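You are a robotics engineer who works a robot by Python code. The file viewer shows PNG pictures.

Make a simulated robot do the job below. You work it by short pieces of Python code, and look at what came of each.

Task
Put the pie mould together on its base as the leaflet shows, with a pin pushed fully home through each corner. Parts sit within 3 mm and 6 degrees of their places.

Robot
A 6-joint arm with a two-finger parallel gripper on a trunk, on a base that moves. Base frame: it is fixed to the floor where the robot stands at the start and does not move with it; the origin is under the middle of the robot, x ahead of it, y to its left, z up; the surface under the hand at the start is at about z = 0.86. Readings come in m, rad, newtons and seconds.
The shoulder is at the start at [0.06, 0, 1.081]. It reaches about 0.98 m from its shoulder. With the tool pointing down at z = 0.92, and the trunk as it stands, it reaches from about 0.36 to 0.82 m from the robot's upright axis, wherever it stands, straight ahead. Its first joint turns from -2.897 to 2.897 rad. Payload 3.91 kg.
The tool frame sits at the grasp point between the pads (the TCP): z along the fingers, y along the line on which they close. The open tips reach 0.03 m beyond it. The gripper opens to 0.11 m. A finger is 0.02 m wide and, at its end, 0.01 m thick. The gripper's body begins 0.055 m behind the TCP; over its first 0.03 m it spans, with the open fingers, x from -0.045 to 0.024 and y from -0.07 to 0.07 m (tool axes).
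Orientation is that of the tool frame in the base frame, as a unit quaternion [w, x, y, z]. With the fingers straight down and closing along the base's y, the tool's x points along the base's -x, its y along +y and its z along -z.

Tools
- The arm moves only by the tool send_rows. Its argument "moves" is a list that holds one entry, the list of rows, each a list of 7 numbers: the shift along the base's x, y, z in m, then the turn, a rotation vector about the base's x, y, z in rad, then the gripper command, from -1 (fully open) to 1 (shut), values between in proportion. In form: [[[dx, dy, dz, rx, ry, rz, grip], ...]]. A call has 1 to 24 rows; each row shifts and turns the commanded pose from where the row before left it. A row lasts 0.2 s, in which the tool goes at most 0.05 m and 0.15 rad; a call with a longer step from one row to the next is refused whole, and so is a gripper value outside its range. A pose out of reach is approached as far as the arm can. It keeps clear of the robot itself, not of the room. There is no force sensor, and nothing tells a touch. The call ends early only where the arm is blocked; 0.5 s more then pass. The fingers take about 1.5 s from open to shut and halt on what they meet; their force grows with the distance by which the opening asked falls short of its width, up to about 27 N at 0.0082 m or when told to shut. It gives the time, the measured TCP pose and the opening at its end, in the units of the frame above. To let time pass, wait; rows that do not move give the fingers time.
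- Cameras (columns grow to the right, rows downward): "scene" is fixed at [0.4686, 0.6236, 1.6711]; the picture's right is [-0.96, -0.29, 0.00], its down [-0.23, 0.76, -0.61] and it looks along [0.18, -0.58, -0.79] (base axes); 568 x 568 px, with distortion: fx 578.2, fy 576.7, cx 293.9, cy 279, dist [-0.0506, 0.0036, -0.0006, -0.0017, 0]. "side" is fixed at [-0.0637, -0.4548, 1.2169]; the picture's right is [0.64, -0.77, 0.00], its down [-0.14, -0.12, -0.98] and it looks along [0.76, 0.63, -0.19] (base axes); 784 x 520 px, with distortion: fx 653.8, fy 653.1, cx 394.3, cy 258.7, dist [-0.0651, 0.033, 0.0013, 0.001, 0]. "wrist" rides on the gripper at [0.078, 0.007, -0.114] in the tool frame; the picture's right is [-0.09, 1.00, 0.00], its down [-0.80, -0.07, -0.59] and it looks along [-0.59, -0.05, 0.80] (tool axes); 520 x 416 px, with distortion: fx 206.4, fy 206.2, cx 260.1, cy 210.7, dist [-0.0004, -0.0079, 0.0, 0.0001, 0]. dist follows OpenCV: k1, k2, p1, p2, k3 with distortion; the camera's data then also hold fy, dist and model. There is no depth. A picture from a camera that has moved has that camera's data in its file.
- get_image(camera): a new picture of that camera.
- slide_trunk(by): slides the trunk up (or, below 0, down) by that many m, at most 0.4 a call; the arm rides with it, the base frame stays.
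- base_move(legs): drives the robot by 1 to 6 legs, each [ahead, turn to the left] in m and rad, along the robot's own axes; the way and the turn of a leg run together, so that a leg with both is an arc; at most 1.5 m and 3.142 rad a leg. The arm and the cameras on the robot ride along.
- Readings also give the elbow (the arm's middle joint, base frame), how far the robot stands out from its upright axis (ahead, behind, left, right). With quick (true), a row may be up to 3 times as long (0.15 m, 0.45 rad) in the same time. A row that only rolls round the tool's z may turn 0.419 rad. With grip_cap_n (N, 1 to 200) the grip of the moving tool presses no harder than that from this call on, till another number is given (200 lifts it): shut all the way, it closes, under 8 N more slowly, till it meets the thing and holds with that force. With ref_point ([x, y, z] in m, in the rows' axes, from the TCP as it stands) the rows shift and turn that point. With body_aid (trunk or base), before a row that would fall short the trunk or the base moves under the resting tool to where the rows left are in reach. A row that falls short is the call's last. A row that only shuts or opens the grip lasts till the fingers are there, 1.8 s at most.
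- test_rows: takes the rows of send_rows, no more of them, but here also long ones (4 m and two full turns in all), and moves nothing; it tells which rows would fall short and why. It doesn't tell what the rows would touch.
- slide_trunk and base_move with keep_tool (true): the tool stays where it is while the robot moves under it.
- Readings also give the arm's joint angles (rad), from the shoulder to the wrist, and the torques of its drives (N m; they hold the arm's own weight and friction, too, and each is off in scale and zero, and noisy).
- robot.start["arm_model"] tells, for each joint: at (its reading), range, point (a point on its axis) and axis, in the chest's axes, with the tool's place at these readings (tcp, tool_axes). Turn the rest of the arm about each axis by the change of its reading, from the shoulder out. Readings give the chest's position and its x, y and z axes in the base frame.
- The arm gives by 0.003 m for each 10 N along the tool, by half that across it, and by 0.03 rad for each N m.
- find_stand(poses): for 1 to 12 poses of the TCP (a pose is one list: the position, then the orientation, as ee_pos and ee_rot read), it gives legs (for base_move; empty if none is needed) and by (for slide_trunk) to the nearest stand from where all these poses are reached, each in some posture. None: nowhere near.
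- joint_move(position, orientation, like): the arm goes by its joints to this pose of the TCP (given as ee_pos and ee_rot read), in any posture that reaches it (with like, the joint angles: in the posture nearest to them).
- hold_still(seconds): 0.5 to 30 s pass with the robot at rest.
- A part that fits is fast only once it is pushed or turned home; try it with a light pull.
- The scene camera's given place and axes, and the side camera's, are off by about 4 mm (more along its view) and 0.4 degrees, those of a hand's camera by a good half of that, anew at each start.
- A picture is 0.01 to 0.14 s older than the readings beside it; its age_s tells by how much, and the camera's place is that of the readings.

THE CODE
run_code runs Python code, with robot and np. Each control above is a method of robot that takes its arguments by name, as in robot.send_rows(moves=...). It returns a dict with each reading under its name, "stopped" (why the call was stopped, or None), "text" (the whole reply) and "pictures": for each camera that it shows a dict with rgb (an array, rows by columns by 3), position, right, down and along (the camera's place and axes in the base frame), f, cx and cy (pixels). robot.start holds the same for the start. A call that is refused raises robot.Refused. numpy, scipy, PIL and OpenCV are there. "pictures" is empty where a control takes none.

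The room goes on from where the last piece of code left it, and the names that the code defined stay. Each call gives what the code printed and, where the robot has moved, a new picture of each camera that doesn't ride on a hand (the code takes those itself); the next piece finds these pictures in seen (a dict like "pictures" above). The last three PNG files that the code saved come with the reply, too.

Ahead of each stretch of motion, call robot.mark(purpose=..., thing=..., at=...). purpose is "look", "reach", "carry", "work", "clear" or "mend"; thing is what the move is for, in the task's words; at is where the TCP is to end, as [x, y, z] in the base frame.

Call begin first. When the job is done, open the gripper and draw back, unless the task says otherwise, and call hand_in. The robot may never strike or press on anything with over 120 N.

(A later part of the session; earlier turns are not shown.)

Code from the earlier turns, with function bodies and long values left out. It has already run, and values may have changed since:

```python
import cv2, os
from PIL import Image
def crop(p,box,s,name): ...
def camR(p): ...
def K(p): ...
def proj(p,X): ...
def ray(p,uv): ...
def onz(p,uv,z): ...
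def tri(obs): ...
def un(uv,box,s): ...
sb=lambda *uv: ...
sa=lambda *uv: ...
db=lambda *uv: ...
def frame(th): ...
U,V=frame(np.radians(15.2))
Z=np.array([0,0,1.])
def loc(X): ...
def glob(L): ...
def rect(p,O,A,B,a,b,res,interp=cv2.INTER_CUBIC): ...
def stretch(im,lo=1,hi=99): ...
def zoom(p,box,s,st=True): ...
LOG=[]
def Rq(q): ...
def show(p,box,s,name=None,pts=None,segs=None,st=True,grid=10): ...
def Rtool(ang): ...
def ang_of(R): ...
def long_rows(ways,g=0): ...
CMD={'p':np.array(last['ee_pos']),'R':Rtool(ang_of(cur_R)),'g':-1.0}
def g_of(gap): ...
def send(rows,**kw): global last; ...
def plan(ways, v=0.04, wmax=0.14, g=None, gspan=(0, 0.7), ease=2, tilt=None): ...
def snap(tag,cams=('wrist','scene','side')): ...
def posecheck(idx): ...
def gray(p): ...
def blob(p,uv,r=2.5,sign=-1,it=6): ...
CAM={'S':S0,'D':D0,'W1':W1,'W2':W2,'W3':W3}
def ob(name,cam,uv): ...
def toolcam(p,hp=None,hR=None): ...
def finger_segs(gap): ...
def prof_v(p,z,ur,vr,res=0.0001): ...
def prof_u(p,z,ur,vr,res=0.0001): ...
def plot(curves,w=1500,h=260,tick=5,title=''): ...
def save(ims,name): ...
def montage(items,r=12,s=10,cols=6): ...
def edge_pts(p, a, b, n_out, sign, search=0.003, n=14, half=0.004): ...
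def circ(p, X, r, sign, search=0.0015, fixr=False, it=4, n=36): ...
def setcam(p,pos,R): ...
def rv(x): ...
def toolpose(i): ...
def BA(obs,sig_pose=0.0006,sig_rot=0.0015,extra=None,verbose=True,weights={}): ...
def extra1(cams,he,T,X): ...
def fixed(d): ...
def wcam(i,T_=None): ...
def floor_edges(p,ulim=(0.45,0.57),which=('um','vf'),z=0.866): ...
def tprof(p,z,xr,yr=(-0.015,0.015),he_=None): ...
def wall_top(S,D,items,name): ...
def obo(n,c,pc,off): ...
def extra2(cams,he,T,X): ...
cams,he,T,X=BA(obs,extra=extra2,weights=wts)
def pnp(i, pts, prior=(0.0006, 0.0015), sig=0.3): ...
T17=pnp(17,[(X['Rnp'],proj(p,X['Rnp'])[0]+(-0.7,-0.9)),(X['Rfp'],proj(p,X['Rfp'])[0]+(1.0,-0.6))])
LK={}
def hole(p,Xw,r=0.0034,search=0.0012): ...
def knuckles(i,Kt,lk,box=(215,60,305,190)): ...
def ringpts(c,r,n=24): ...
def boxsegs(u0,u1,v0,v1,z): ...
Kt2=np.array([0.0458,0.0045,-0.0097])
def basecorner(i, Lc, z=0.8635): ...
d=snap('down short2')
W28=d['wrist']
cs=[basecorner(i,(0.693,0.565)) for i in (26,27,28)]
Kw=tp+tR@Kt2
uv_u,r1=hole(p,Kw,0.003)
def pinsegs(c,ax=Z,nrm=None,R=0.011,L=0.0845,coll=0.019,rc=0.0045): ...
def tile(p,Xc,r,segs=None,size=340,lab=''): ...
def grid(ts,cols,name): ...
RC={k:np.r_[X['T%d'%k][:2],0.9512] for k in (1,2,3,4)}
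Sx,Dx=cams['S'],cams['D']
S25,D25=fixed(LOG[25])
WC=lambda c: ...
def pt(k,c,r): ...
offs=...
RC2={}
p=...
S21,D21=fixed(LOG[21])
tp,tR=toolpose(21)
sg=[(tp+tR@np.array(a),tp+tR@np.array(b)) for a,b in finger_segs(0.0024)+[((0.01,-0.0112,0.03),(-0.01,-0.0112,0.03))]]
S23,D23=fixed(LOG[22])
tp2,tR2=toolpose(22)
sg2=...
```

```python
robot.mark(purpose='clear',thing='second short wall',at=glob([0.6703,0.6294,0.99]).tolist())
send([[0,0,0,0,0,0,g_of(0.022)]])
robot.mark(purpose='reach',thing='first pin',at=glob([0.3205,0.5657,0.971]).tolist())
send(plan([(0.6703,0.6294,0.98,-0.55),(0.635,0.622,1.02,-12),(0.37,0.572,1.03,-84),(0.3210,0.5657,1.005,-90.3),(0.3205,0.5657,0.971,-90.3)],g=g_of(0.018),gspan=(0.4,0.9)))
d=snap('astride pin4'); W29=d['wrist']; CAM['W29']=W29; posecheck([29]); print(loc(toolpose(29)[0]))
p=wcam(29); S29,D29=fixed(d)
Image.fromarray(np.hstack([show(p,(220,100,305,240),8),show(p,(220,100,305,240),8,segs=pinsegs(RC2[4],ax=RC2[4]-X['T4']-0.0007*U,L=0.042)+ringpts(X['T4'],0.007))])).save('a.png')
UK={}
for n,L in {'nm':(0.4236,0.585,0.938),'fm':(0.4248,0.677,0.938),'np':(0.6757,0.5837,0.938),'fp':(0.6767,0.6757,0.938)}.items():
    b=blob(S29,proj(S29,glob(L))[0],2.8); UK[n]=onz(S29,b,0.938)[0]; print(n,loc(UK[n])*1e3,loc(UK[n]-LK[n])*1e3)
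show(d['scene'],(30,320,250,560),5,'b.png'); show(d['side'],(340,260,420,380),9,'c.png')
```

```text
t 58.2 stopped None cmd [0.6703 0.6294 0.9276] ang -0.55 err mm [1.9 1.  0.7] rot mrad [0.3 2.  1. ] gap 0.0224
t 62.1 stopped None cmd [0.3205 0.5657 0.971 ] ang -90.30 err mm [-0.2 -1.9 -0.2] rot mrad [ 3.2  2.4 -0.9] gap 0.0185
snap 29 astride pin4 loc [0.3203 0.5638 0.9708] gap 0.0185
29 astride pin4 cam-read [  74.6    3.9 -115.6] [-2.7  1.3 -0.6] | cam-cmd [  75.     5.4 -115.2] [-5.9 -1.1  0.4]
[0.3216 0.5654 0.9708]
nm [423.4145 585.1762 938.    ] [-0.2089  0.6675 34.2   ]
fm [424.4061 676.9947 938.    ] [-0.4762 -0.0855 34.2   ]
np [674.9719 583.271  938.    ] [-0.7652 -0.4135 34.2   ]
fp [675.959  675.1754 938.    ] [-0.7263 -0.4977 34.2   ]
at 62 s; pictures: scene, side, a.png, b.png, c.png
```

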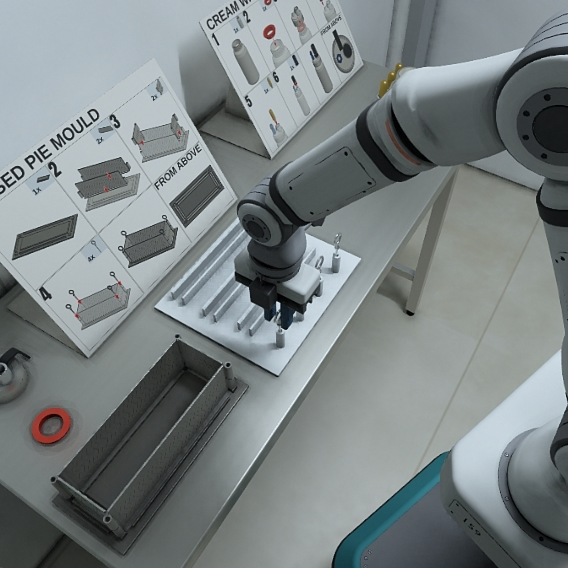

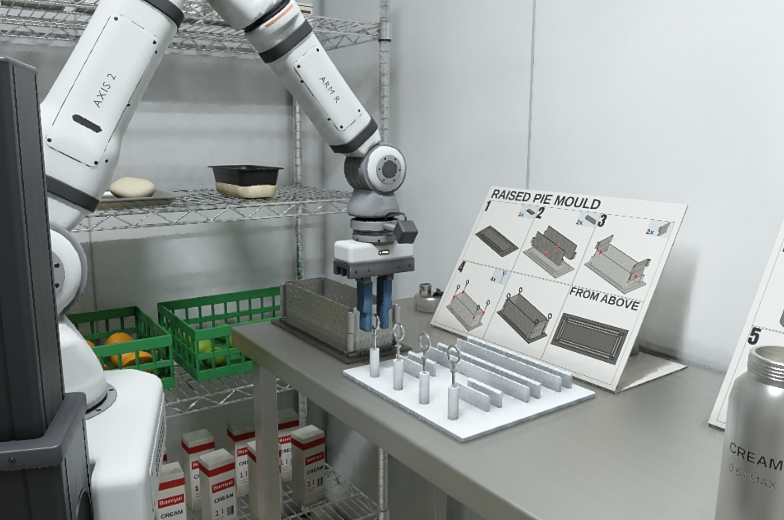

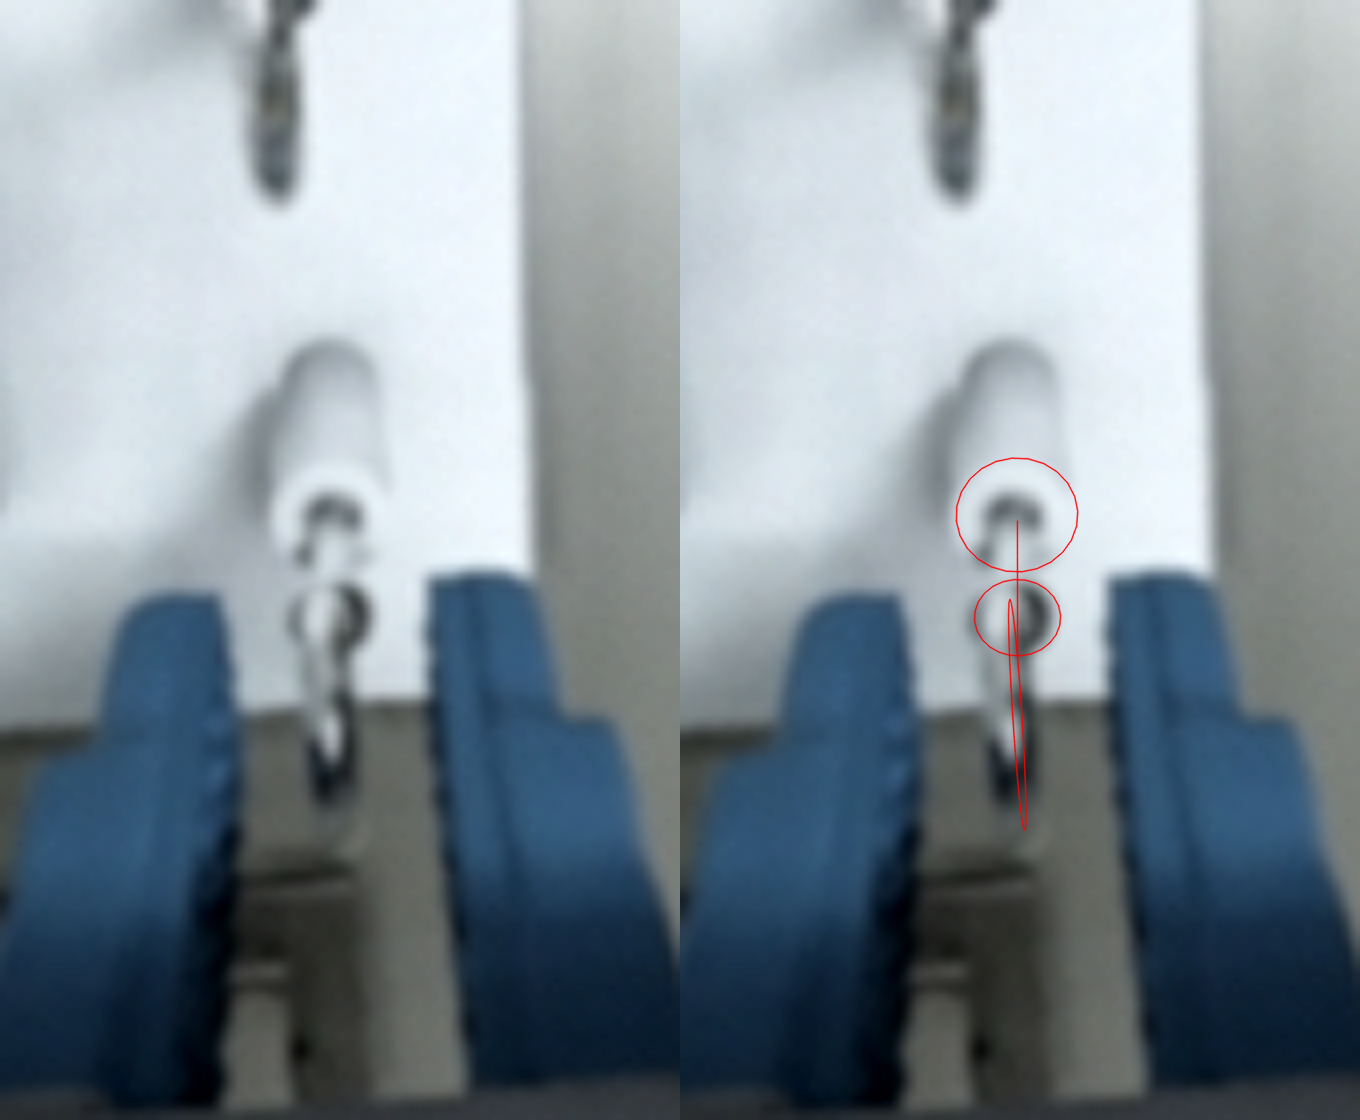

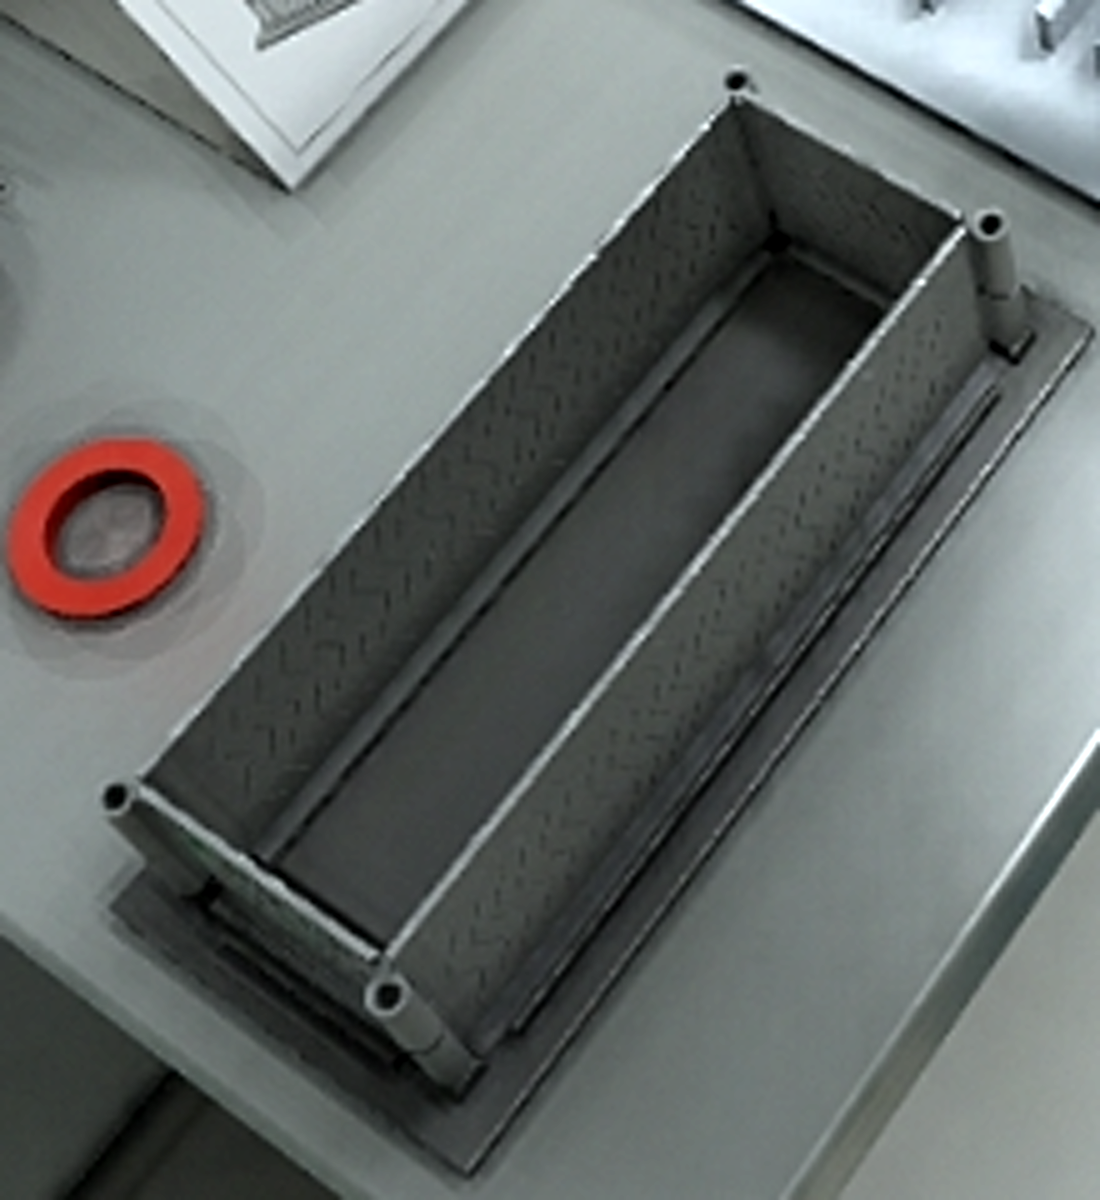

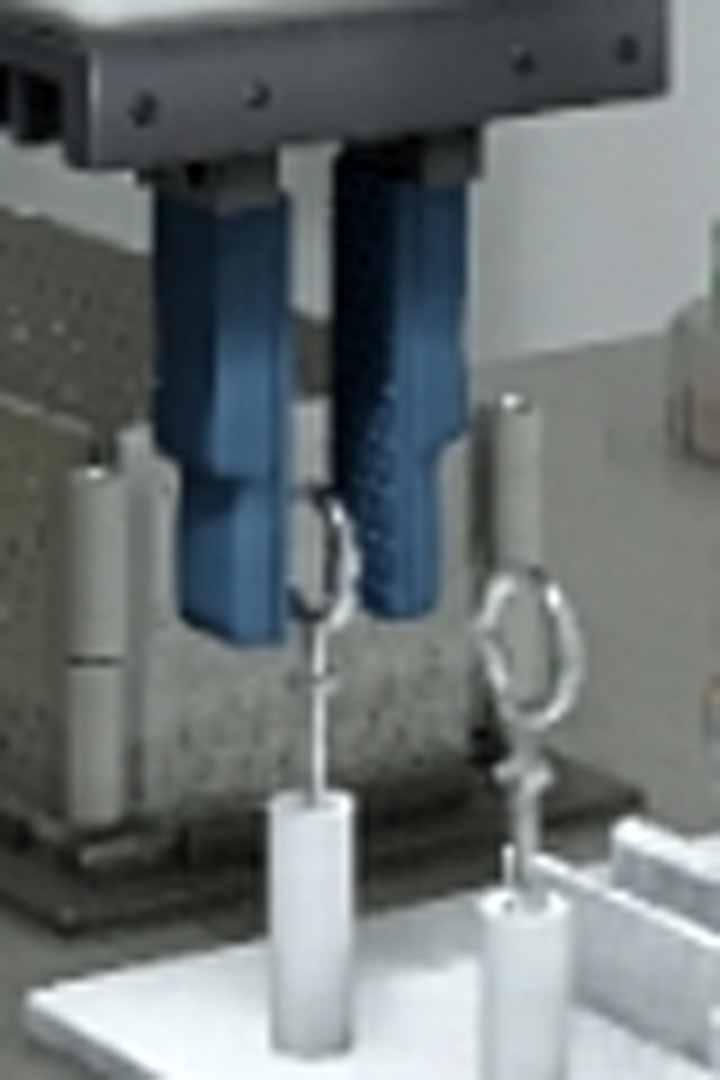

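```python
send([[0,0,0,0,0,0,1.0]])
d=snap('grip pin4'); W30=d['wrist']; CAM['W30']=W30; posecheck([30]); print(loc(toolpose(30)[0]),d['tau'])
Image.fromarray(np.hstack([show(W29,(220,100,305,240),8),show(W30,(220,100,305,240),8)])).save('a.png')
show(d['side'],(340,260,420,380),9,'b.png')
```

```text
t 62.8 stopped None cmd [0.3205 0.5657 0.971 ] ang -90.30 err mm [-0.2 -1.9 -0.3] rot mrad [ 2.8 -0.4 -0.9] gap 0.0039
snap 30 grip pin4 loc [0.3203 0.5638 0.9707] gap 0.0039
30 grip pin4 cam-read [  74.9    3.8 -115.4] [-2.9 -1.2 -0.4] | cam-cmd [  75.     5.4 -115.1] [-5.8 -0.8  0.5]
[0.3215 0.5654 0.9706] [-0.09, -14.93, -0.37, -6.66, 0.13, -0.06, 0.01]
at 63 s; pictures: scene, side, a.png, b.png
```

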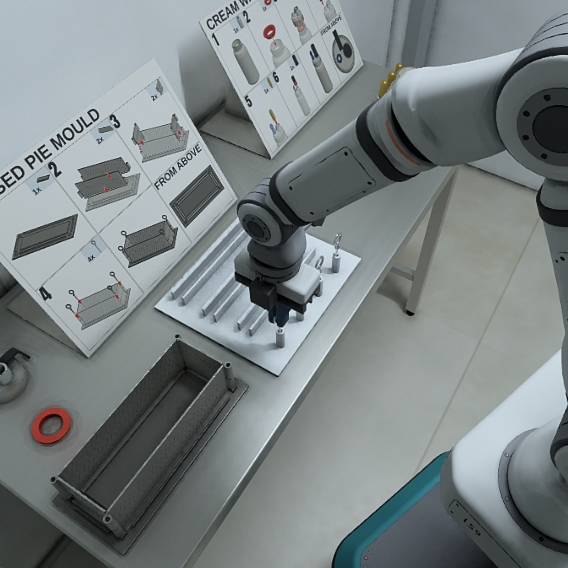

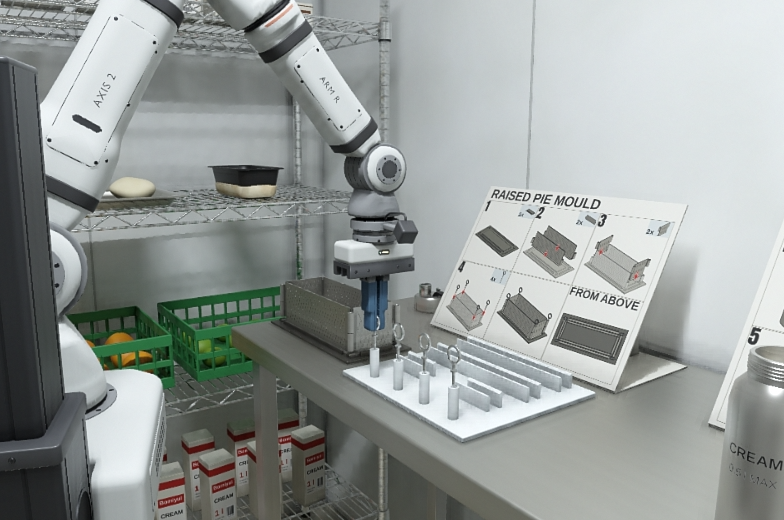

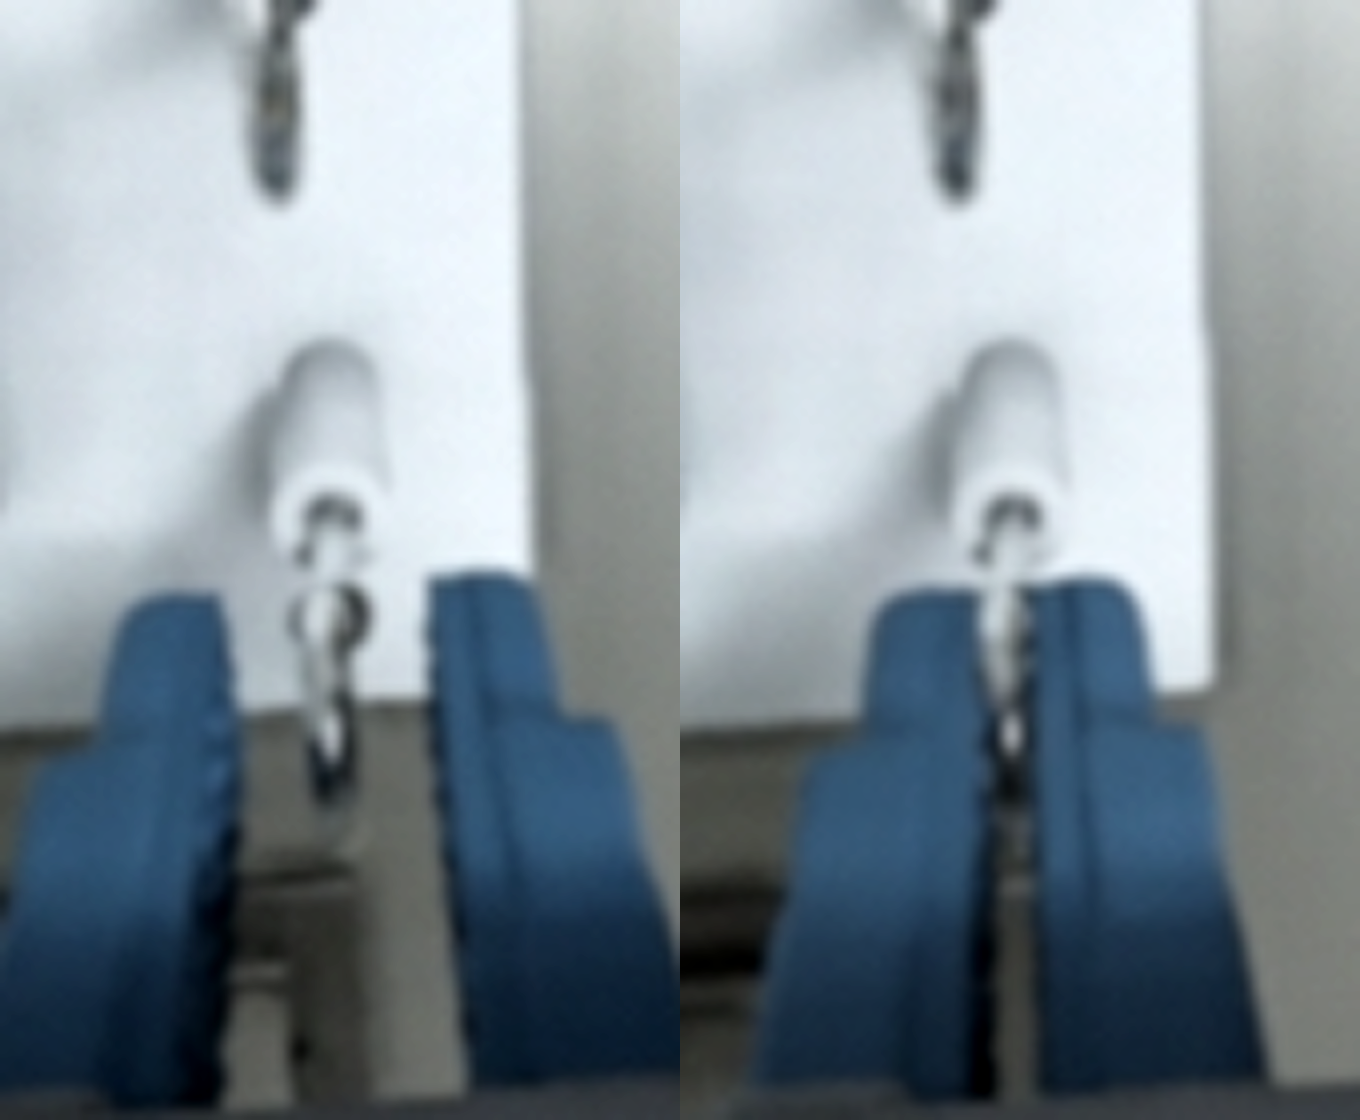

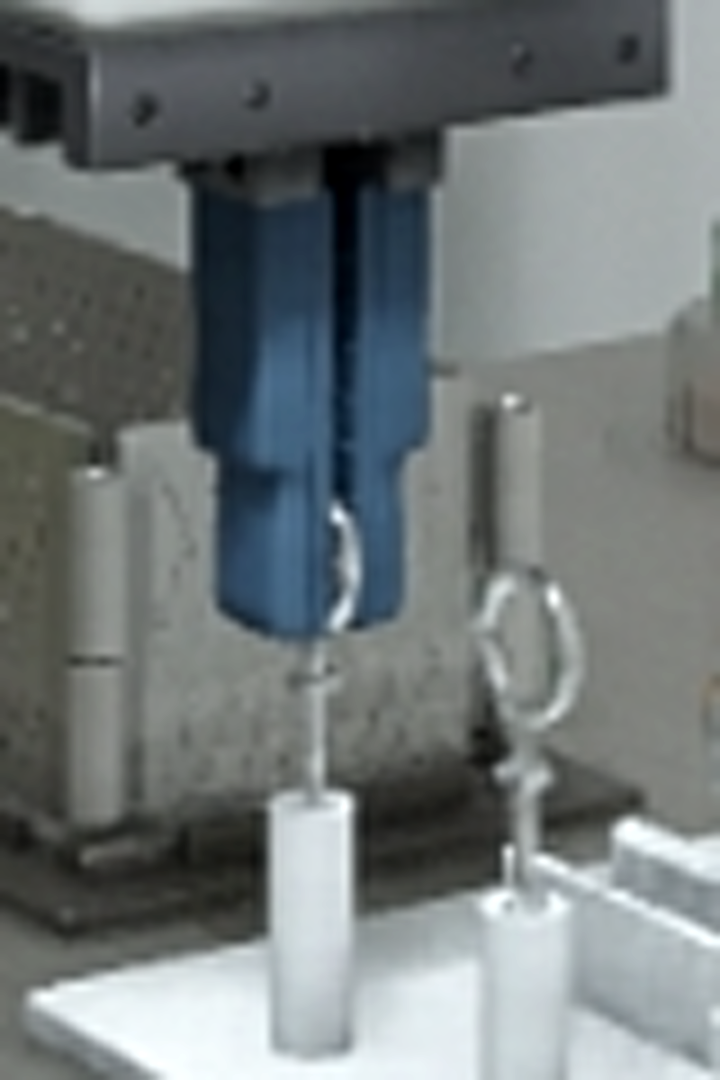

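```python
robot.mark(purpose='carry',thing='first pin',at=glob([0.4245,0.5862,0.978]).tolist())
send(plan([(0.3205,0.5657,1.025,-90.3),(0.345,0.5705,1.066,-90.3),(0.41,0.5835,1.066,-90.3),(0.4240,0.5862,1.051,-90.3)],v=0.03))
d=snap('hover pin4'); W31=d['wrist']; CAM['W31']=W31; posecheck([31]); print(loc(toolpose(31)[0]),d['tau'])
p=wcam(31); S31,D31=fixed(d); tp,tR=toolpose(31)
Image.fromarray(np.hstack([show(p,(225,110,295,205),10),show(p,(225,110,295,205),10,segs=ringpts(UK['nm'],0.003)+[(tp+tR@[0,0,0.03],tp+tR@[0,0,0.104])])])).save('a.png')
sg=[(tp+tR@[0,0,0.03],tp+tR@[0,0,0.104])]+ringpts(UK['nm'],0.005)
grid([tile(D31,tp+tR@[0,0,0.075],36,None,600),tile(S31,tp+tR@[0,0,0.09],30,None,600),tile(D31,tp+tR@[0,0,0.075],36,sg,600),tile(S31,tp+tR@[0,0,0.09],30,sg,600)],2,'b.png')
```

```text
t 65.0 stopped None cmd [0.424  0.5862 1.051 ] ang -90.30 err mm [ 1.3  1.  -0.9] rot mrad [ 2.8 -0.4 -0.9] gap 0.0038
snap 31 hover pin4 loc [0.4253 0.5872 1.0501] gap 0.0038
31 hover pin4 cam-read [  77.5    7.5 -115.1] [-2.3 -2.  -1.2] | cam-cmd [  76.1    6.2 -114.2] [-5.1 -1.6 -0.3]
[0.4253 0.5869 1.0499] [0.06, -15.14, -0.28, -7.47, 0.19, -0.07, -0.08]
at 65 s; pictures: scene, side, a.png, b.png
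```

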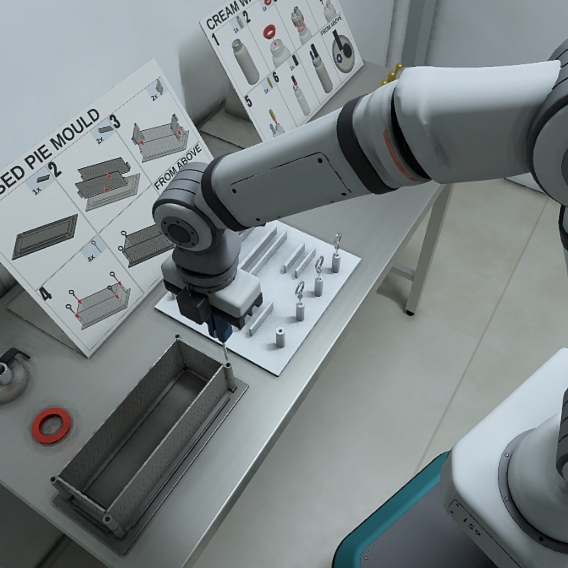

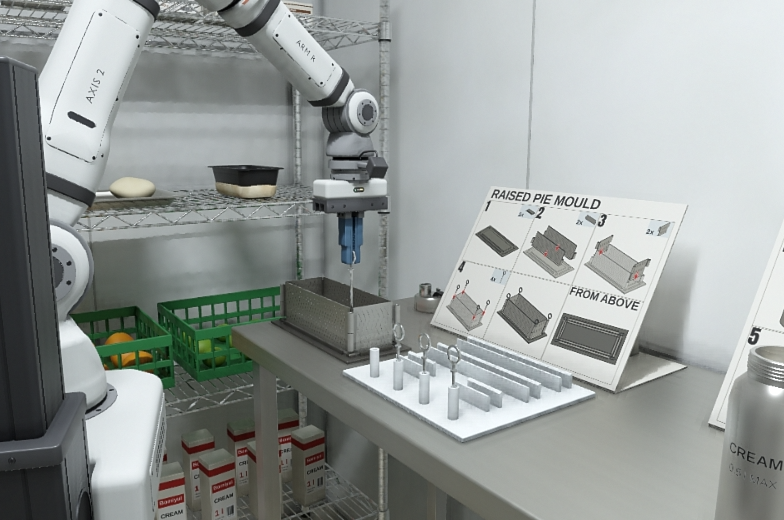

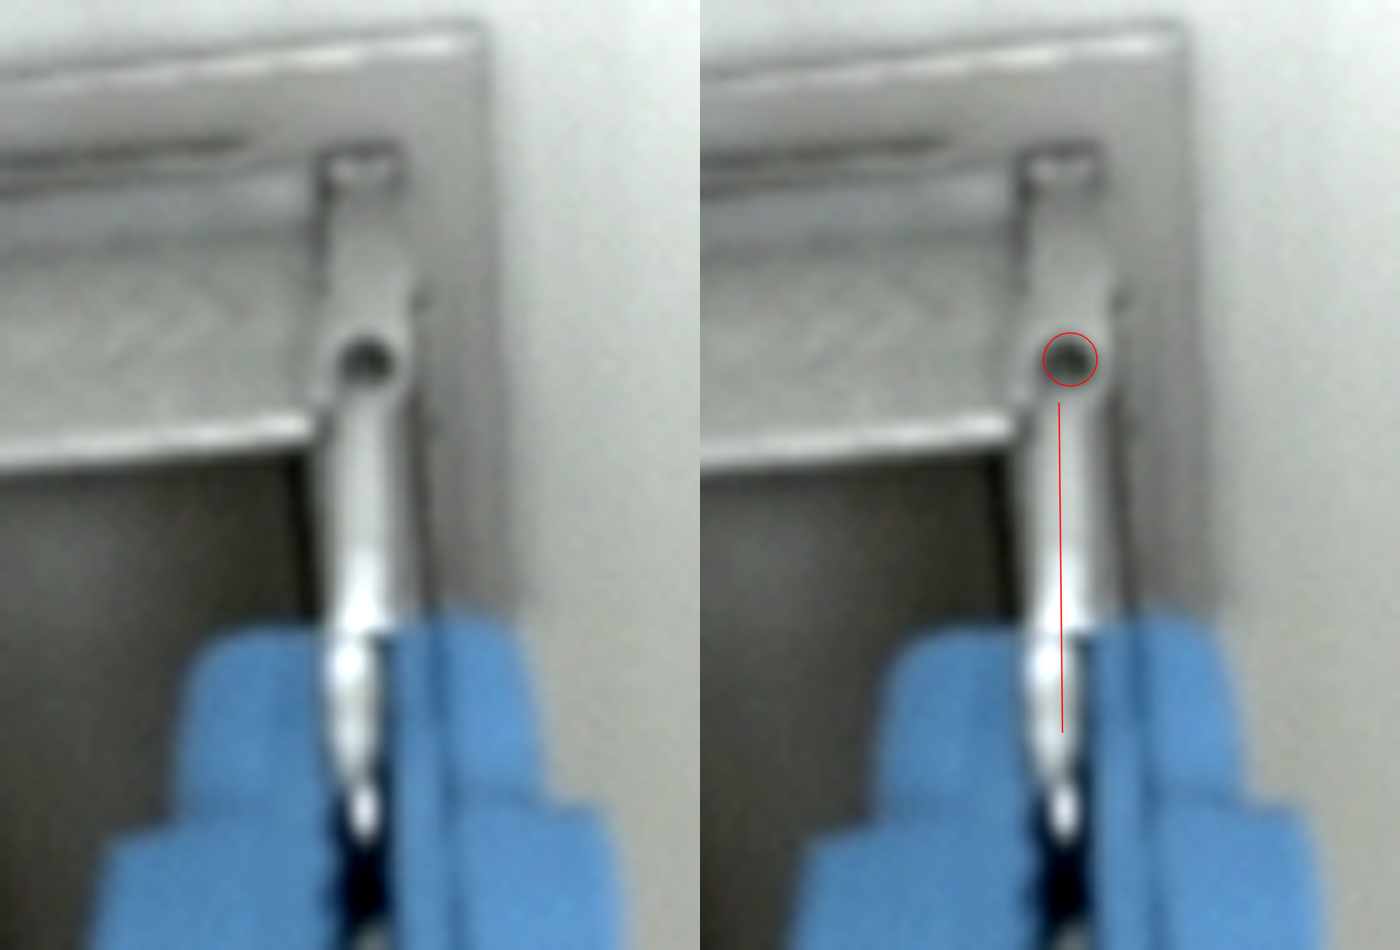

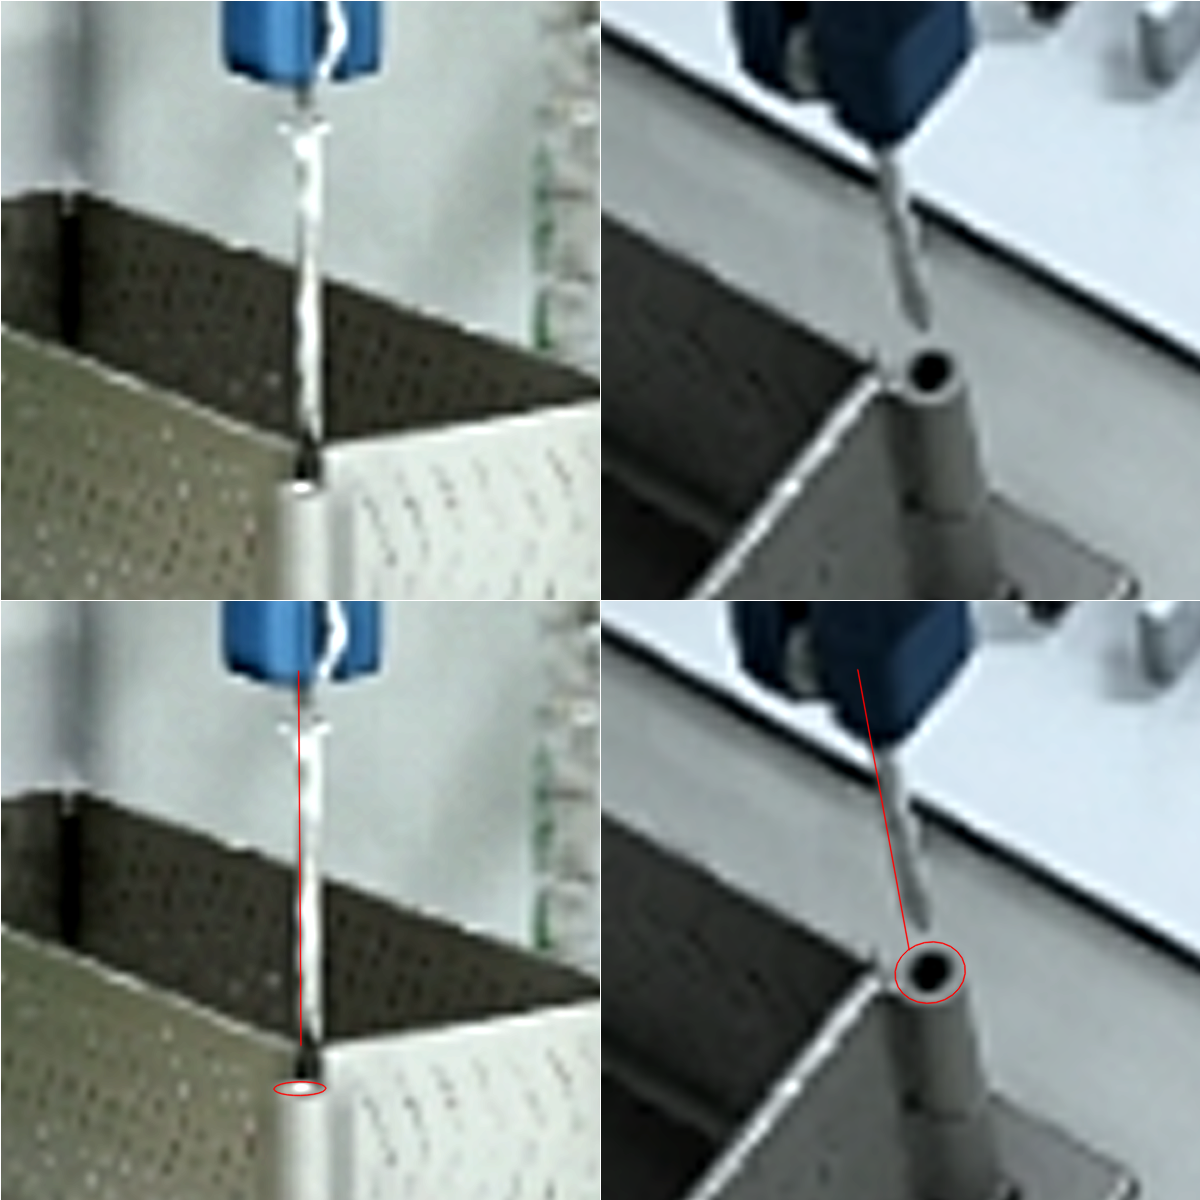

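```python
def shaft_tiles(i,Tt=None,z0=0.035,z1=0.118,w_=0.008):
    tp,tR=toolpose(i) if Tt is None else Tt; out=[]; S_,D_=fixed(LOG[i])
    for p,lab in ((D_,'D'),(S_,'S'),(wcam(i,(tp,tR)),'W')):
        c=tp+tR@[0,0,0.08]; vd=c-p['position']; side=np.cross(vd,Z); side/=np.linalg.norm(side)
        im=stretch(rect(p,tp,side,tR[:,2],(-w_,w_),(z0,z1),0.0001),0.5,99.5).copy(); im=cv2.resize(im,None,fx=2,fy=1,interpolation=cv2.INTER_CUBIC)
        for k in range(-7,8):
            for zz in range(40,118,10): cv2.circle(im,(int((k*0.001+w_)*2e4),int((zz/1e3-z0)*1e4)),1 if k else 2,(255,0,0),-1)
        cv2.putText(im,lab,(3,14),0,0.5,(255,0,255),1); out.append(im); print(lab,'side',loc(side),'elev',np.degrees(np.arcsin(vd[2]/np.linalg.norm(vd))))
    return np.hstack(out)
Image.fromarray(shaft_tiles(31)).save('a.png')
```

```text
D side [-0.5133  0.8582  0.    ] elev -13.61854559344651
S side [-0.705  -0.7092  0.    ] elev -58.9791747838155
W side [-0.0619  0.9981  0.    ] elev -67.62932362620442
at 65 s; pictures: a.png
```

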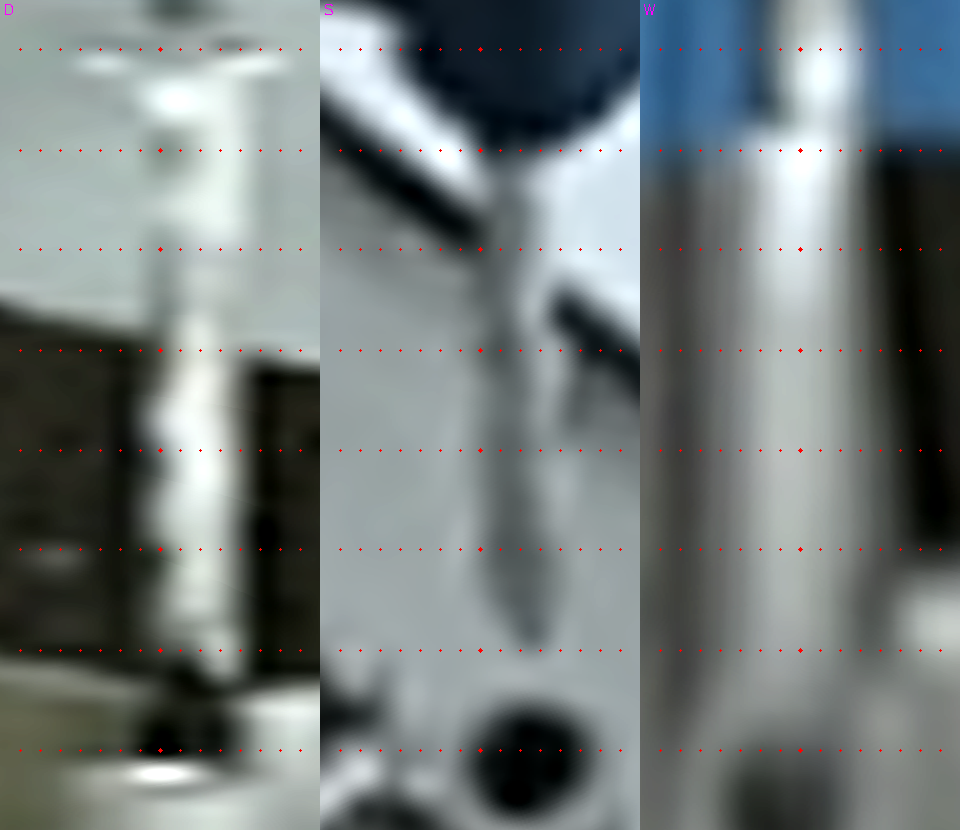

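```python
def lin(dL,rot=(0,0,0),n=2,g=None,wts=None):
    g=CMD['g'] if g is None else g; w_=np.ones(n) if wts is None else np.array(wts,float); w_=w_/w_.sum()
    return [list(glob(dL)*k)+list(glob(rot)*k)+[g] for k in w_]
send(lin((-0.0010,-0.0013,-0.0045),(0,0.024,0),n=2))
d=snap('mouth pin4'); W32=d['wrist']; posecheck([32]); print(loc(toolpose(32)[0]),d['tau'])
def shaft_tiles2(i,K,z0=-0.012,z1=0.075,w_=0.008):
    # strips about the vertical through the knuckle K; dots each mm across and each 10 mm up from the knuckle's top
    out=[]; S_,D_=fixed(LOG[i])
    for p,lab in ((D_,'D'),(S_,'S'),(wcam(i),'W')):
        vd=K+0.02*Z-p['position']; side=np.cross(vd,Z); side/=np.linalg.norm(side)
        im=stretch(rect(p,K+z1*Z,side,-Z,(-w_,w_),(0,z1-z0),0.0001),0.5,99.5).copy(); im=cv2.resize(im,None,fx=2,fy=1,interpolation=cv2.INTER_CUBIC)
        for k in range(-7,8):
            for zz in range(int(np.ceil(z0*100))*10,int(z1*1e3),10): cv2.circle(im,(int((k*0.001+w_)*2e4),int((z1-zz/1e3)*1e4)),1 if k else 2,(255,0,0) if zz else (255,255,0),-1)
        cv2.putText(im,lab,(3,14),0,0.5,(255,0,255),1); out.append(im); print(lab,'side',loc(side),'elev %.1f'%np.degrees(np.arcsin(vd[2]/np.linalg.norm(vd))))
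    return np.hstack(out)
Image.fromarray(shaft_tiles2(32,UK['nm'])).save('a.png')
```

```text
t 65.9 stopped None cmd [0.423  0.5849 1.0465] ang -90.30 err mm [ 1.4  0.3 -0.6] rot mrad [5.  2.4 3.5] gap 0.0038
snap 32 mouth pin4 loc [0.4244 0.5852 1.0459] gap 0.0038
32 mouth pin4 cam-read [  79.2    6.2 -116.1] [-0.8 -1.5  2. ] | cam-cmd [  78.1    5.  -115.3] [-5.8 -4.  -1.4]
[0.4234 0.5858 1.0462] [0.03, -14.29, -0.11, -7.81, 0.14, 0.02, 0.0]
D side [-0.513   0.8584  0.    ] elev -14.3
S side [-0.7009 -0.7133  0.    ] elev -59.4
W side [-0.0504  0.9987  0.    ] elev -67.5
at 66 s; pictures: scene, side, a.png
```

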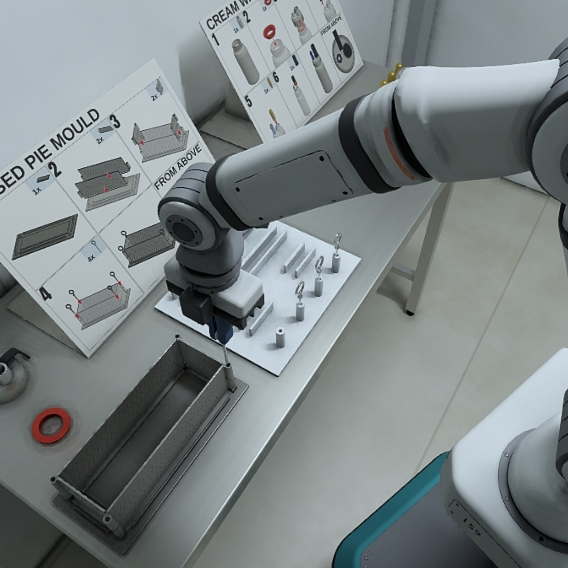

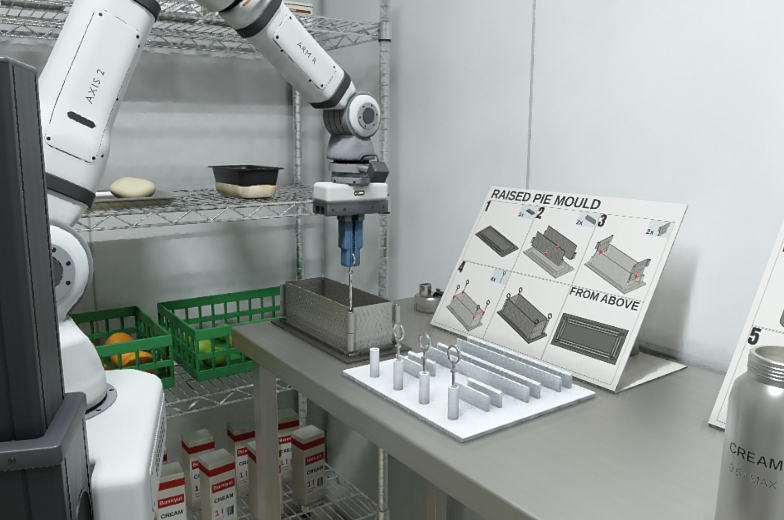

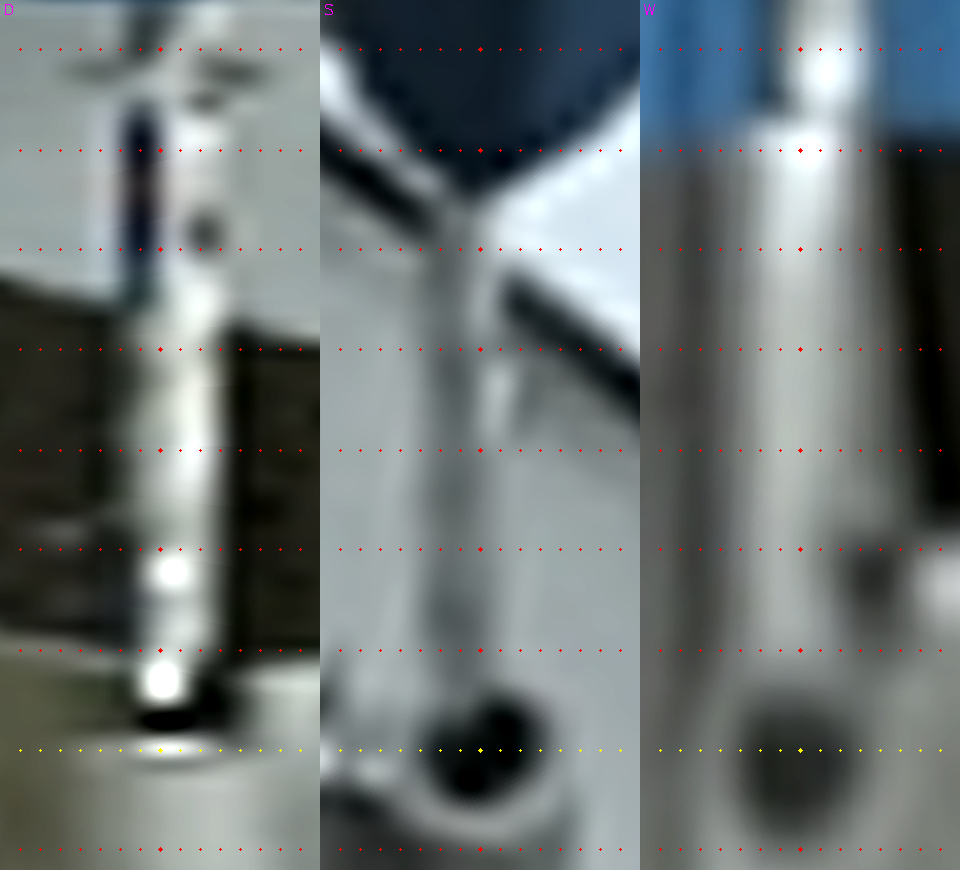

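```python
robot.mark(purpose='work',thing='first pin (push home)',at=glob([0.4225,0.5845,0.978]).tolist())
send(lin((-0.0005,-0.0004,-0.003),n=1)+lin((0,0,-0.043),wts=[.6,1,1,1,1,.7]))
d=snap('mid pin4'); posecheck([33]); print(loc(toolpose(33)[0]),d['tau'])
Image.fromarray(shaft_tiles2(33,UK['nm'],z0=-0.04,z1=0.045)).save('a.png')
show(d['side'],(320,270,400,370),9,'b.png')
```

```text
t 67.7 stopped None cmd [0.4225 0.5845 1.0005] ang -90.30 err mm [ 1.2 -0.4  0.4] rot mrad [-0.6  3.2 -0.9] gap 0.0038
snap 33 mid pin4 loc [0.4237 0.5841 1.0009] gap 0.0038
33 mid pin4 cam-read [  78.8    6.3 -114.8] [-3.   1.3 -2.1] | cam-cmd [  78.     6.9 -114.9] [-2.3 -1.9 -1.1]
[0.4227 0.5843 1.0004] [0.39, -15.44, -0.39, -6.45, 0.18, 0.37, -0.06]
D side [-0.513   0.8584  0.    ] elev -14.3
S side [-0.7009 -0.7133  0.    ] elev -59.4
W side [-0.0762  0.9971  0.    ] elev -61.7
at 68 s; pictures: scene, side, a.png, b.png
```

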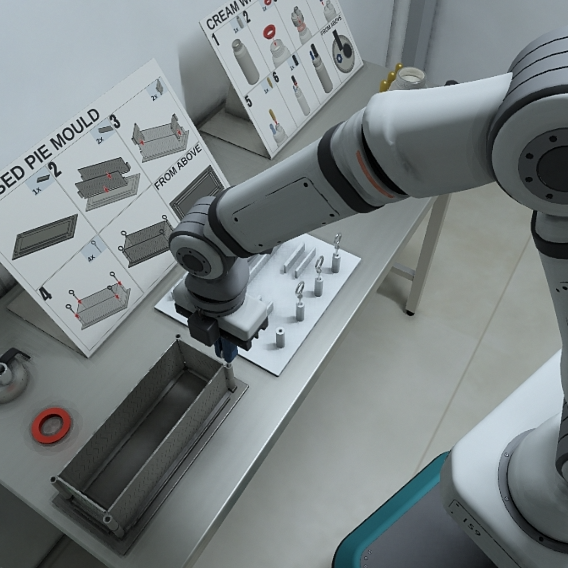

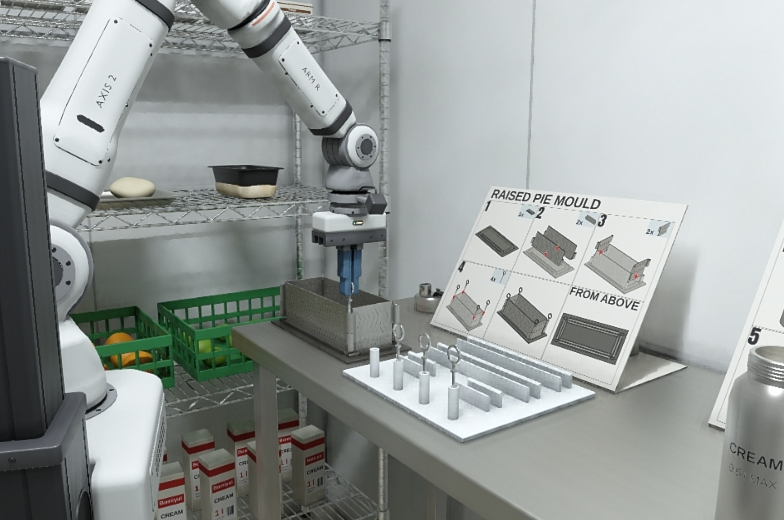

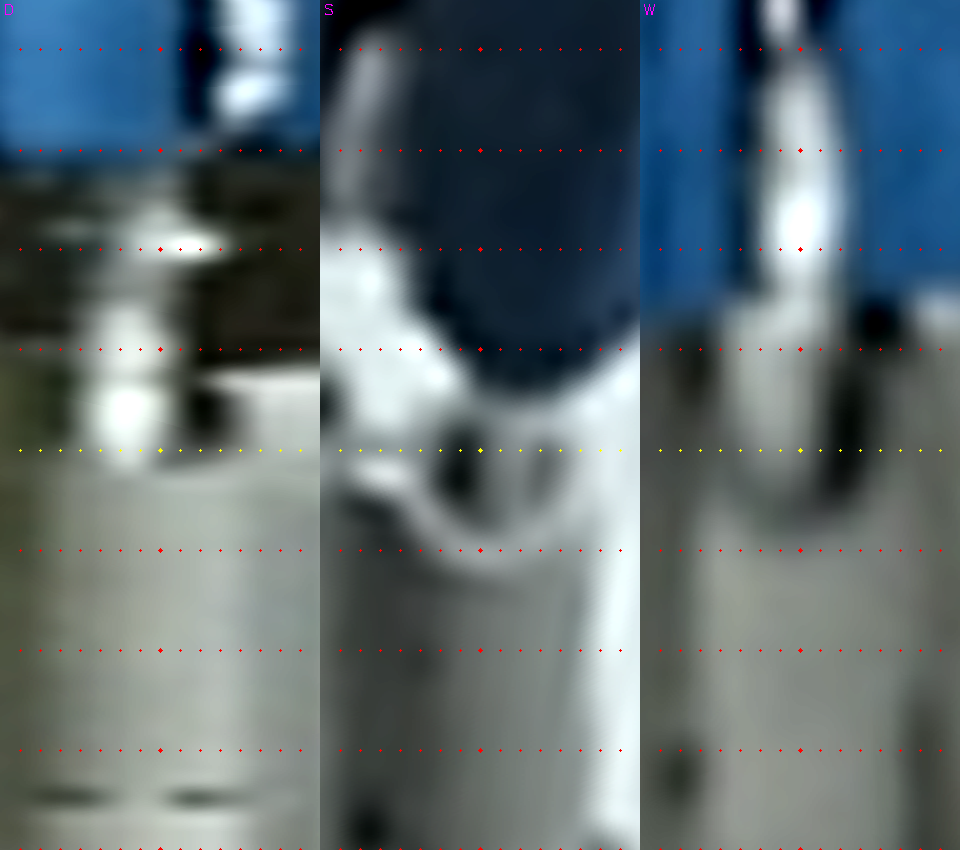

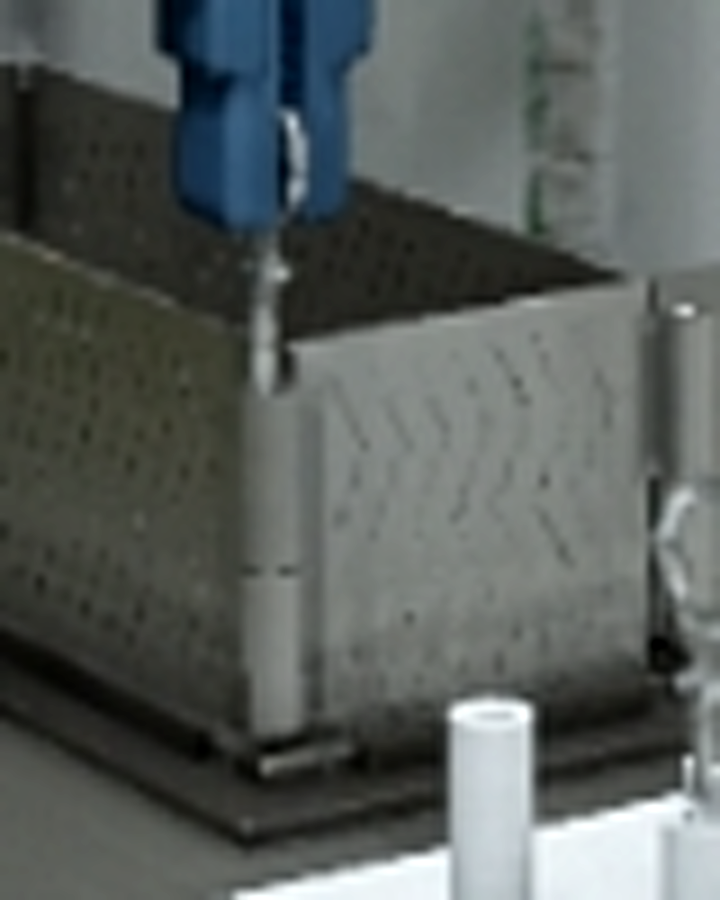

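```python
send(lin((0.0001,0.001,-0.006),n=1)+lin((0,0,-0.0185),wts=[1,1,0.6,0.5]))
d=snap('home pin4'); posecheck([34]); print(loc(toolpose(34)[0]),d['tau'])
Image.fromarray(shaft_tiles2(34,UK['nm'],z0=-0.075,z1=0.02)).save('a.png')
show(d['side'],(320,270,400,370),9,'b.png')
```

```text
t 68.8 stopped None cmd [0.4226 0.5855 0.976 ] ang -90.30 err mm [ 1.  -1.9  2.7] rot mrad [3.8 4.  1.9] gap 0.0038
snap 34 home pin4 loc [0.4236 0.5836 0.9787] gap 0.0038
34 home pin4 cam-read [  77.8    7.7 -115.8] [-2.   0.9  2.1] | cam-cmd [  77.2    8.9 -118.2] [-5.8 -3.2  0.3]
[0.4232 0.5834 0.9788] [0.71, -12.28, -0.31, -5.29, 0.09, -0.32, -0.07]
D side [-0.513   0.8584  0.    ] elev -14.3
S side [-0.7009 -0.7133  0.    ] elev -59.4
W side [-0.0808  0.9967  0.    ] elev -58.0
at 69 s; pictures: scene, side, a.png, b.png
```

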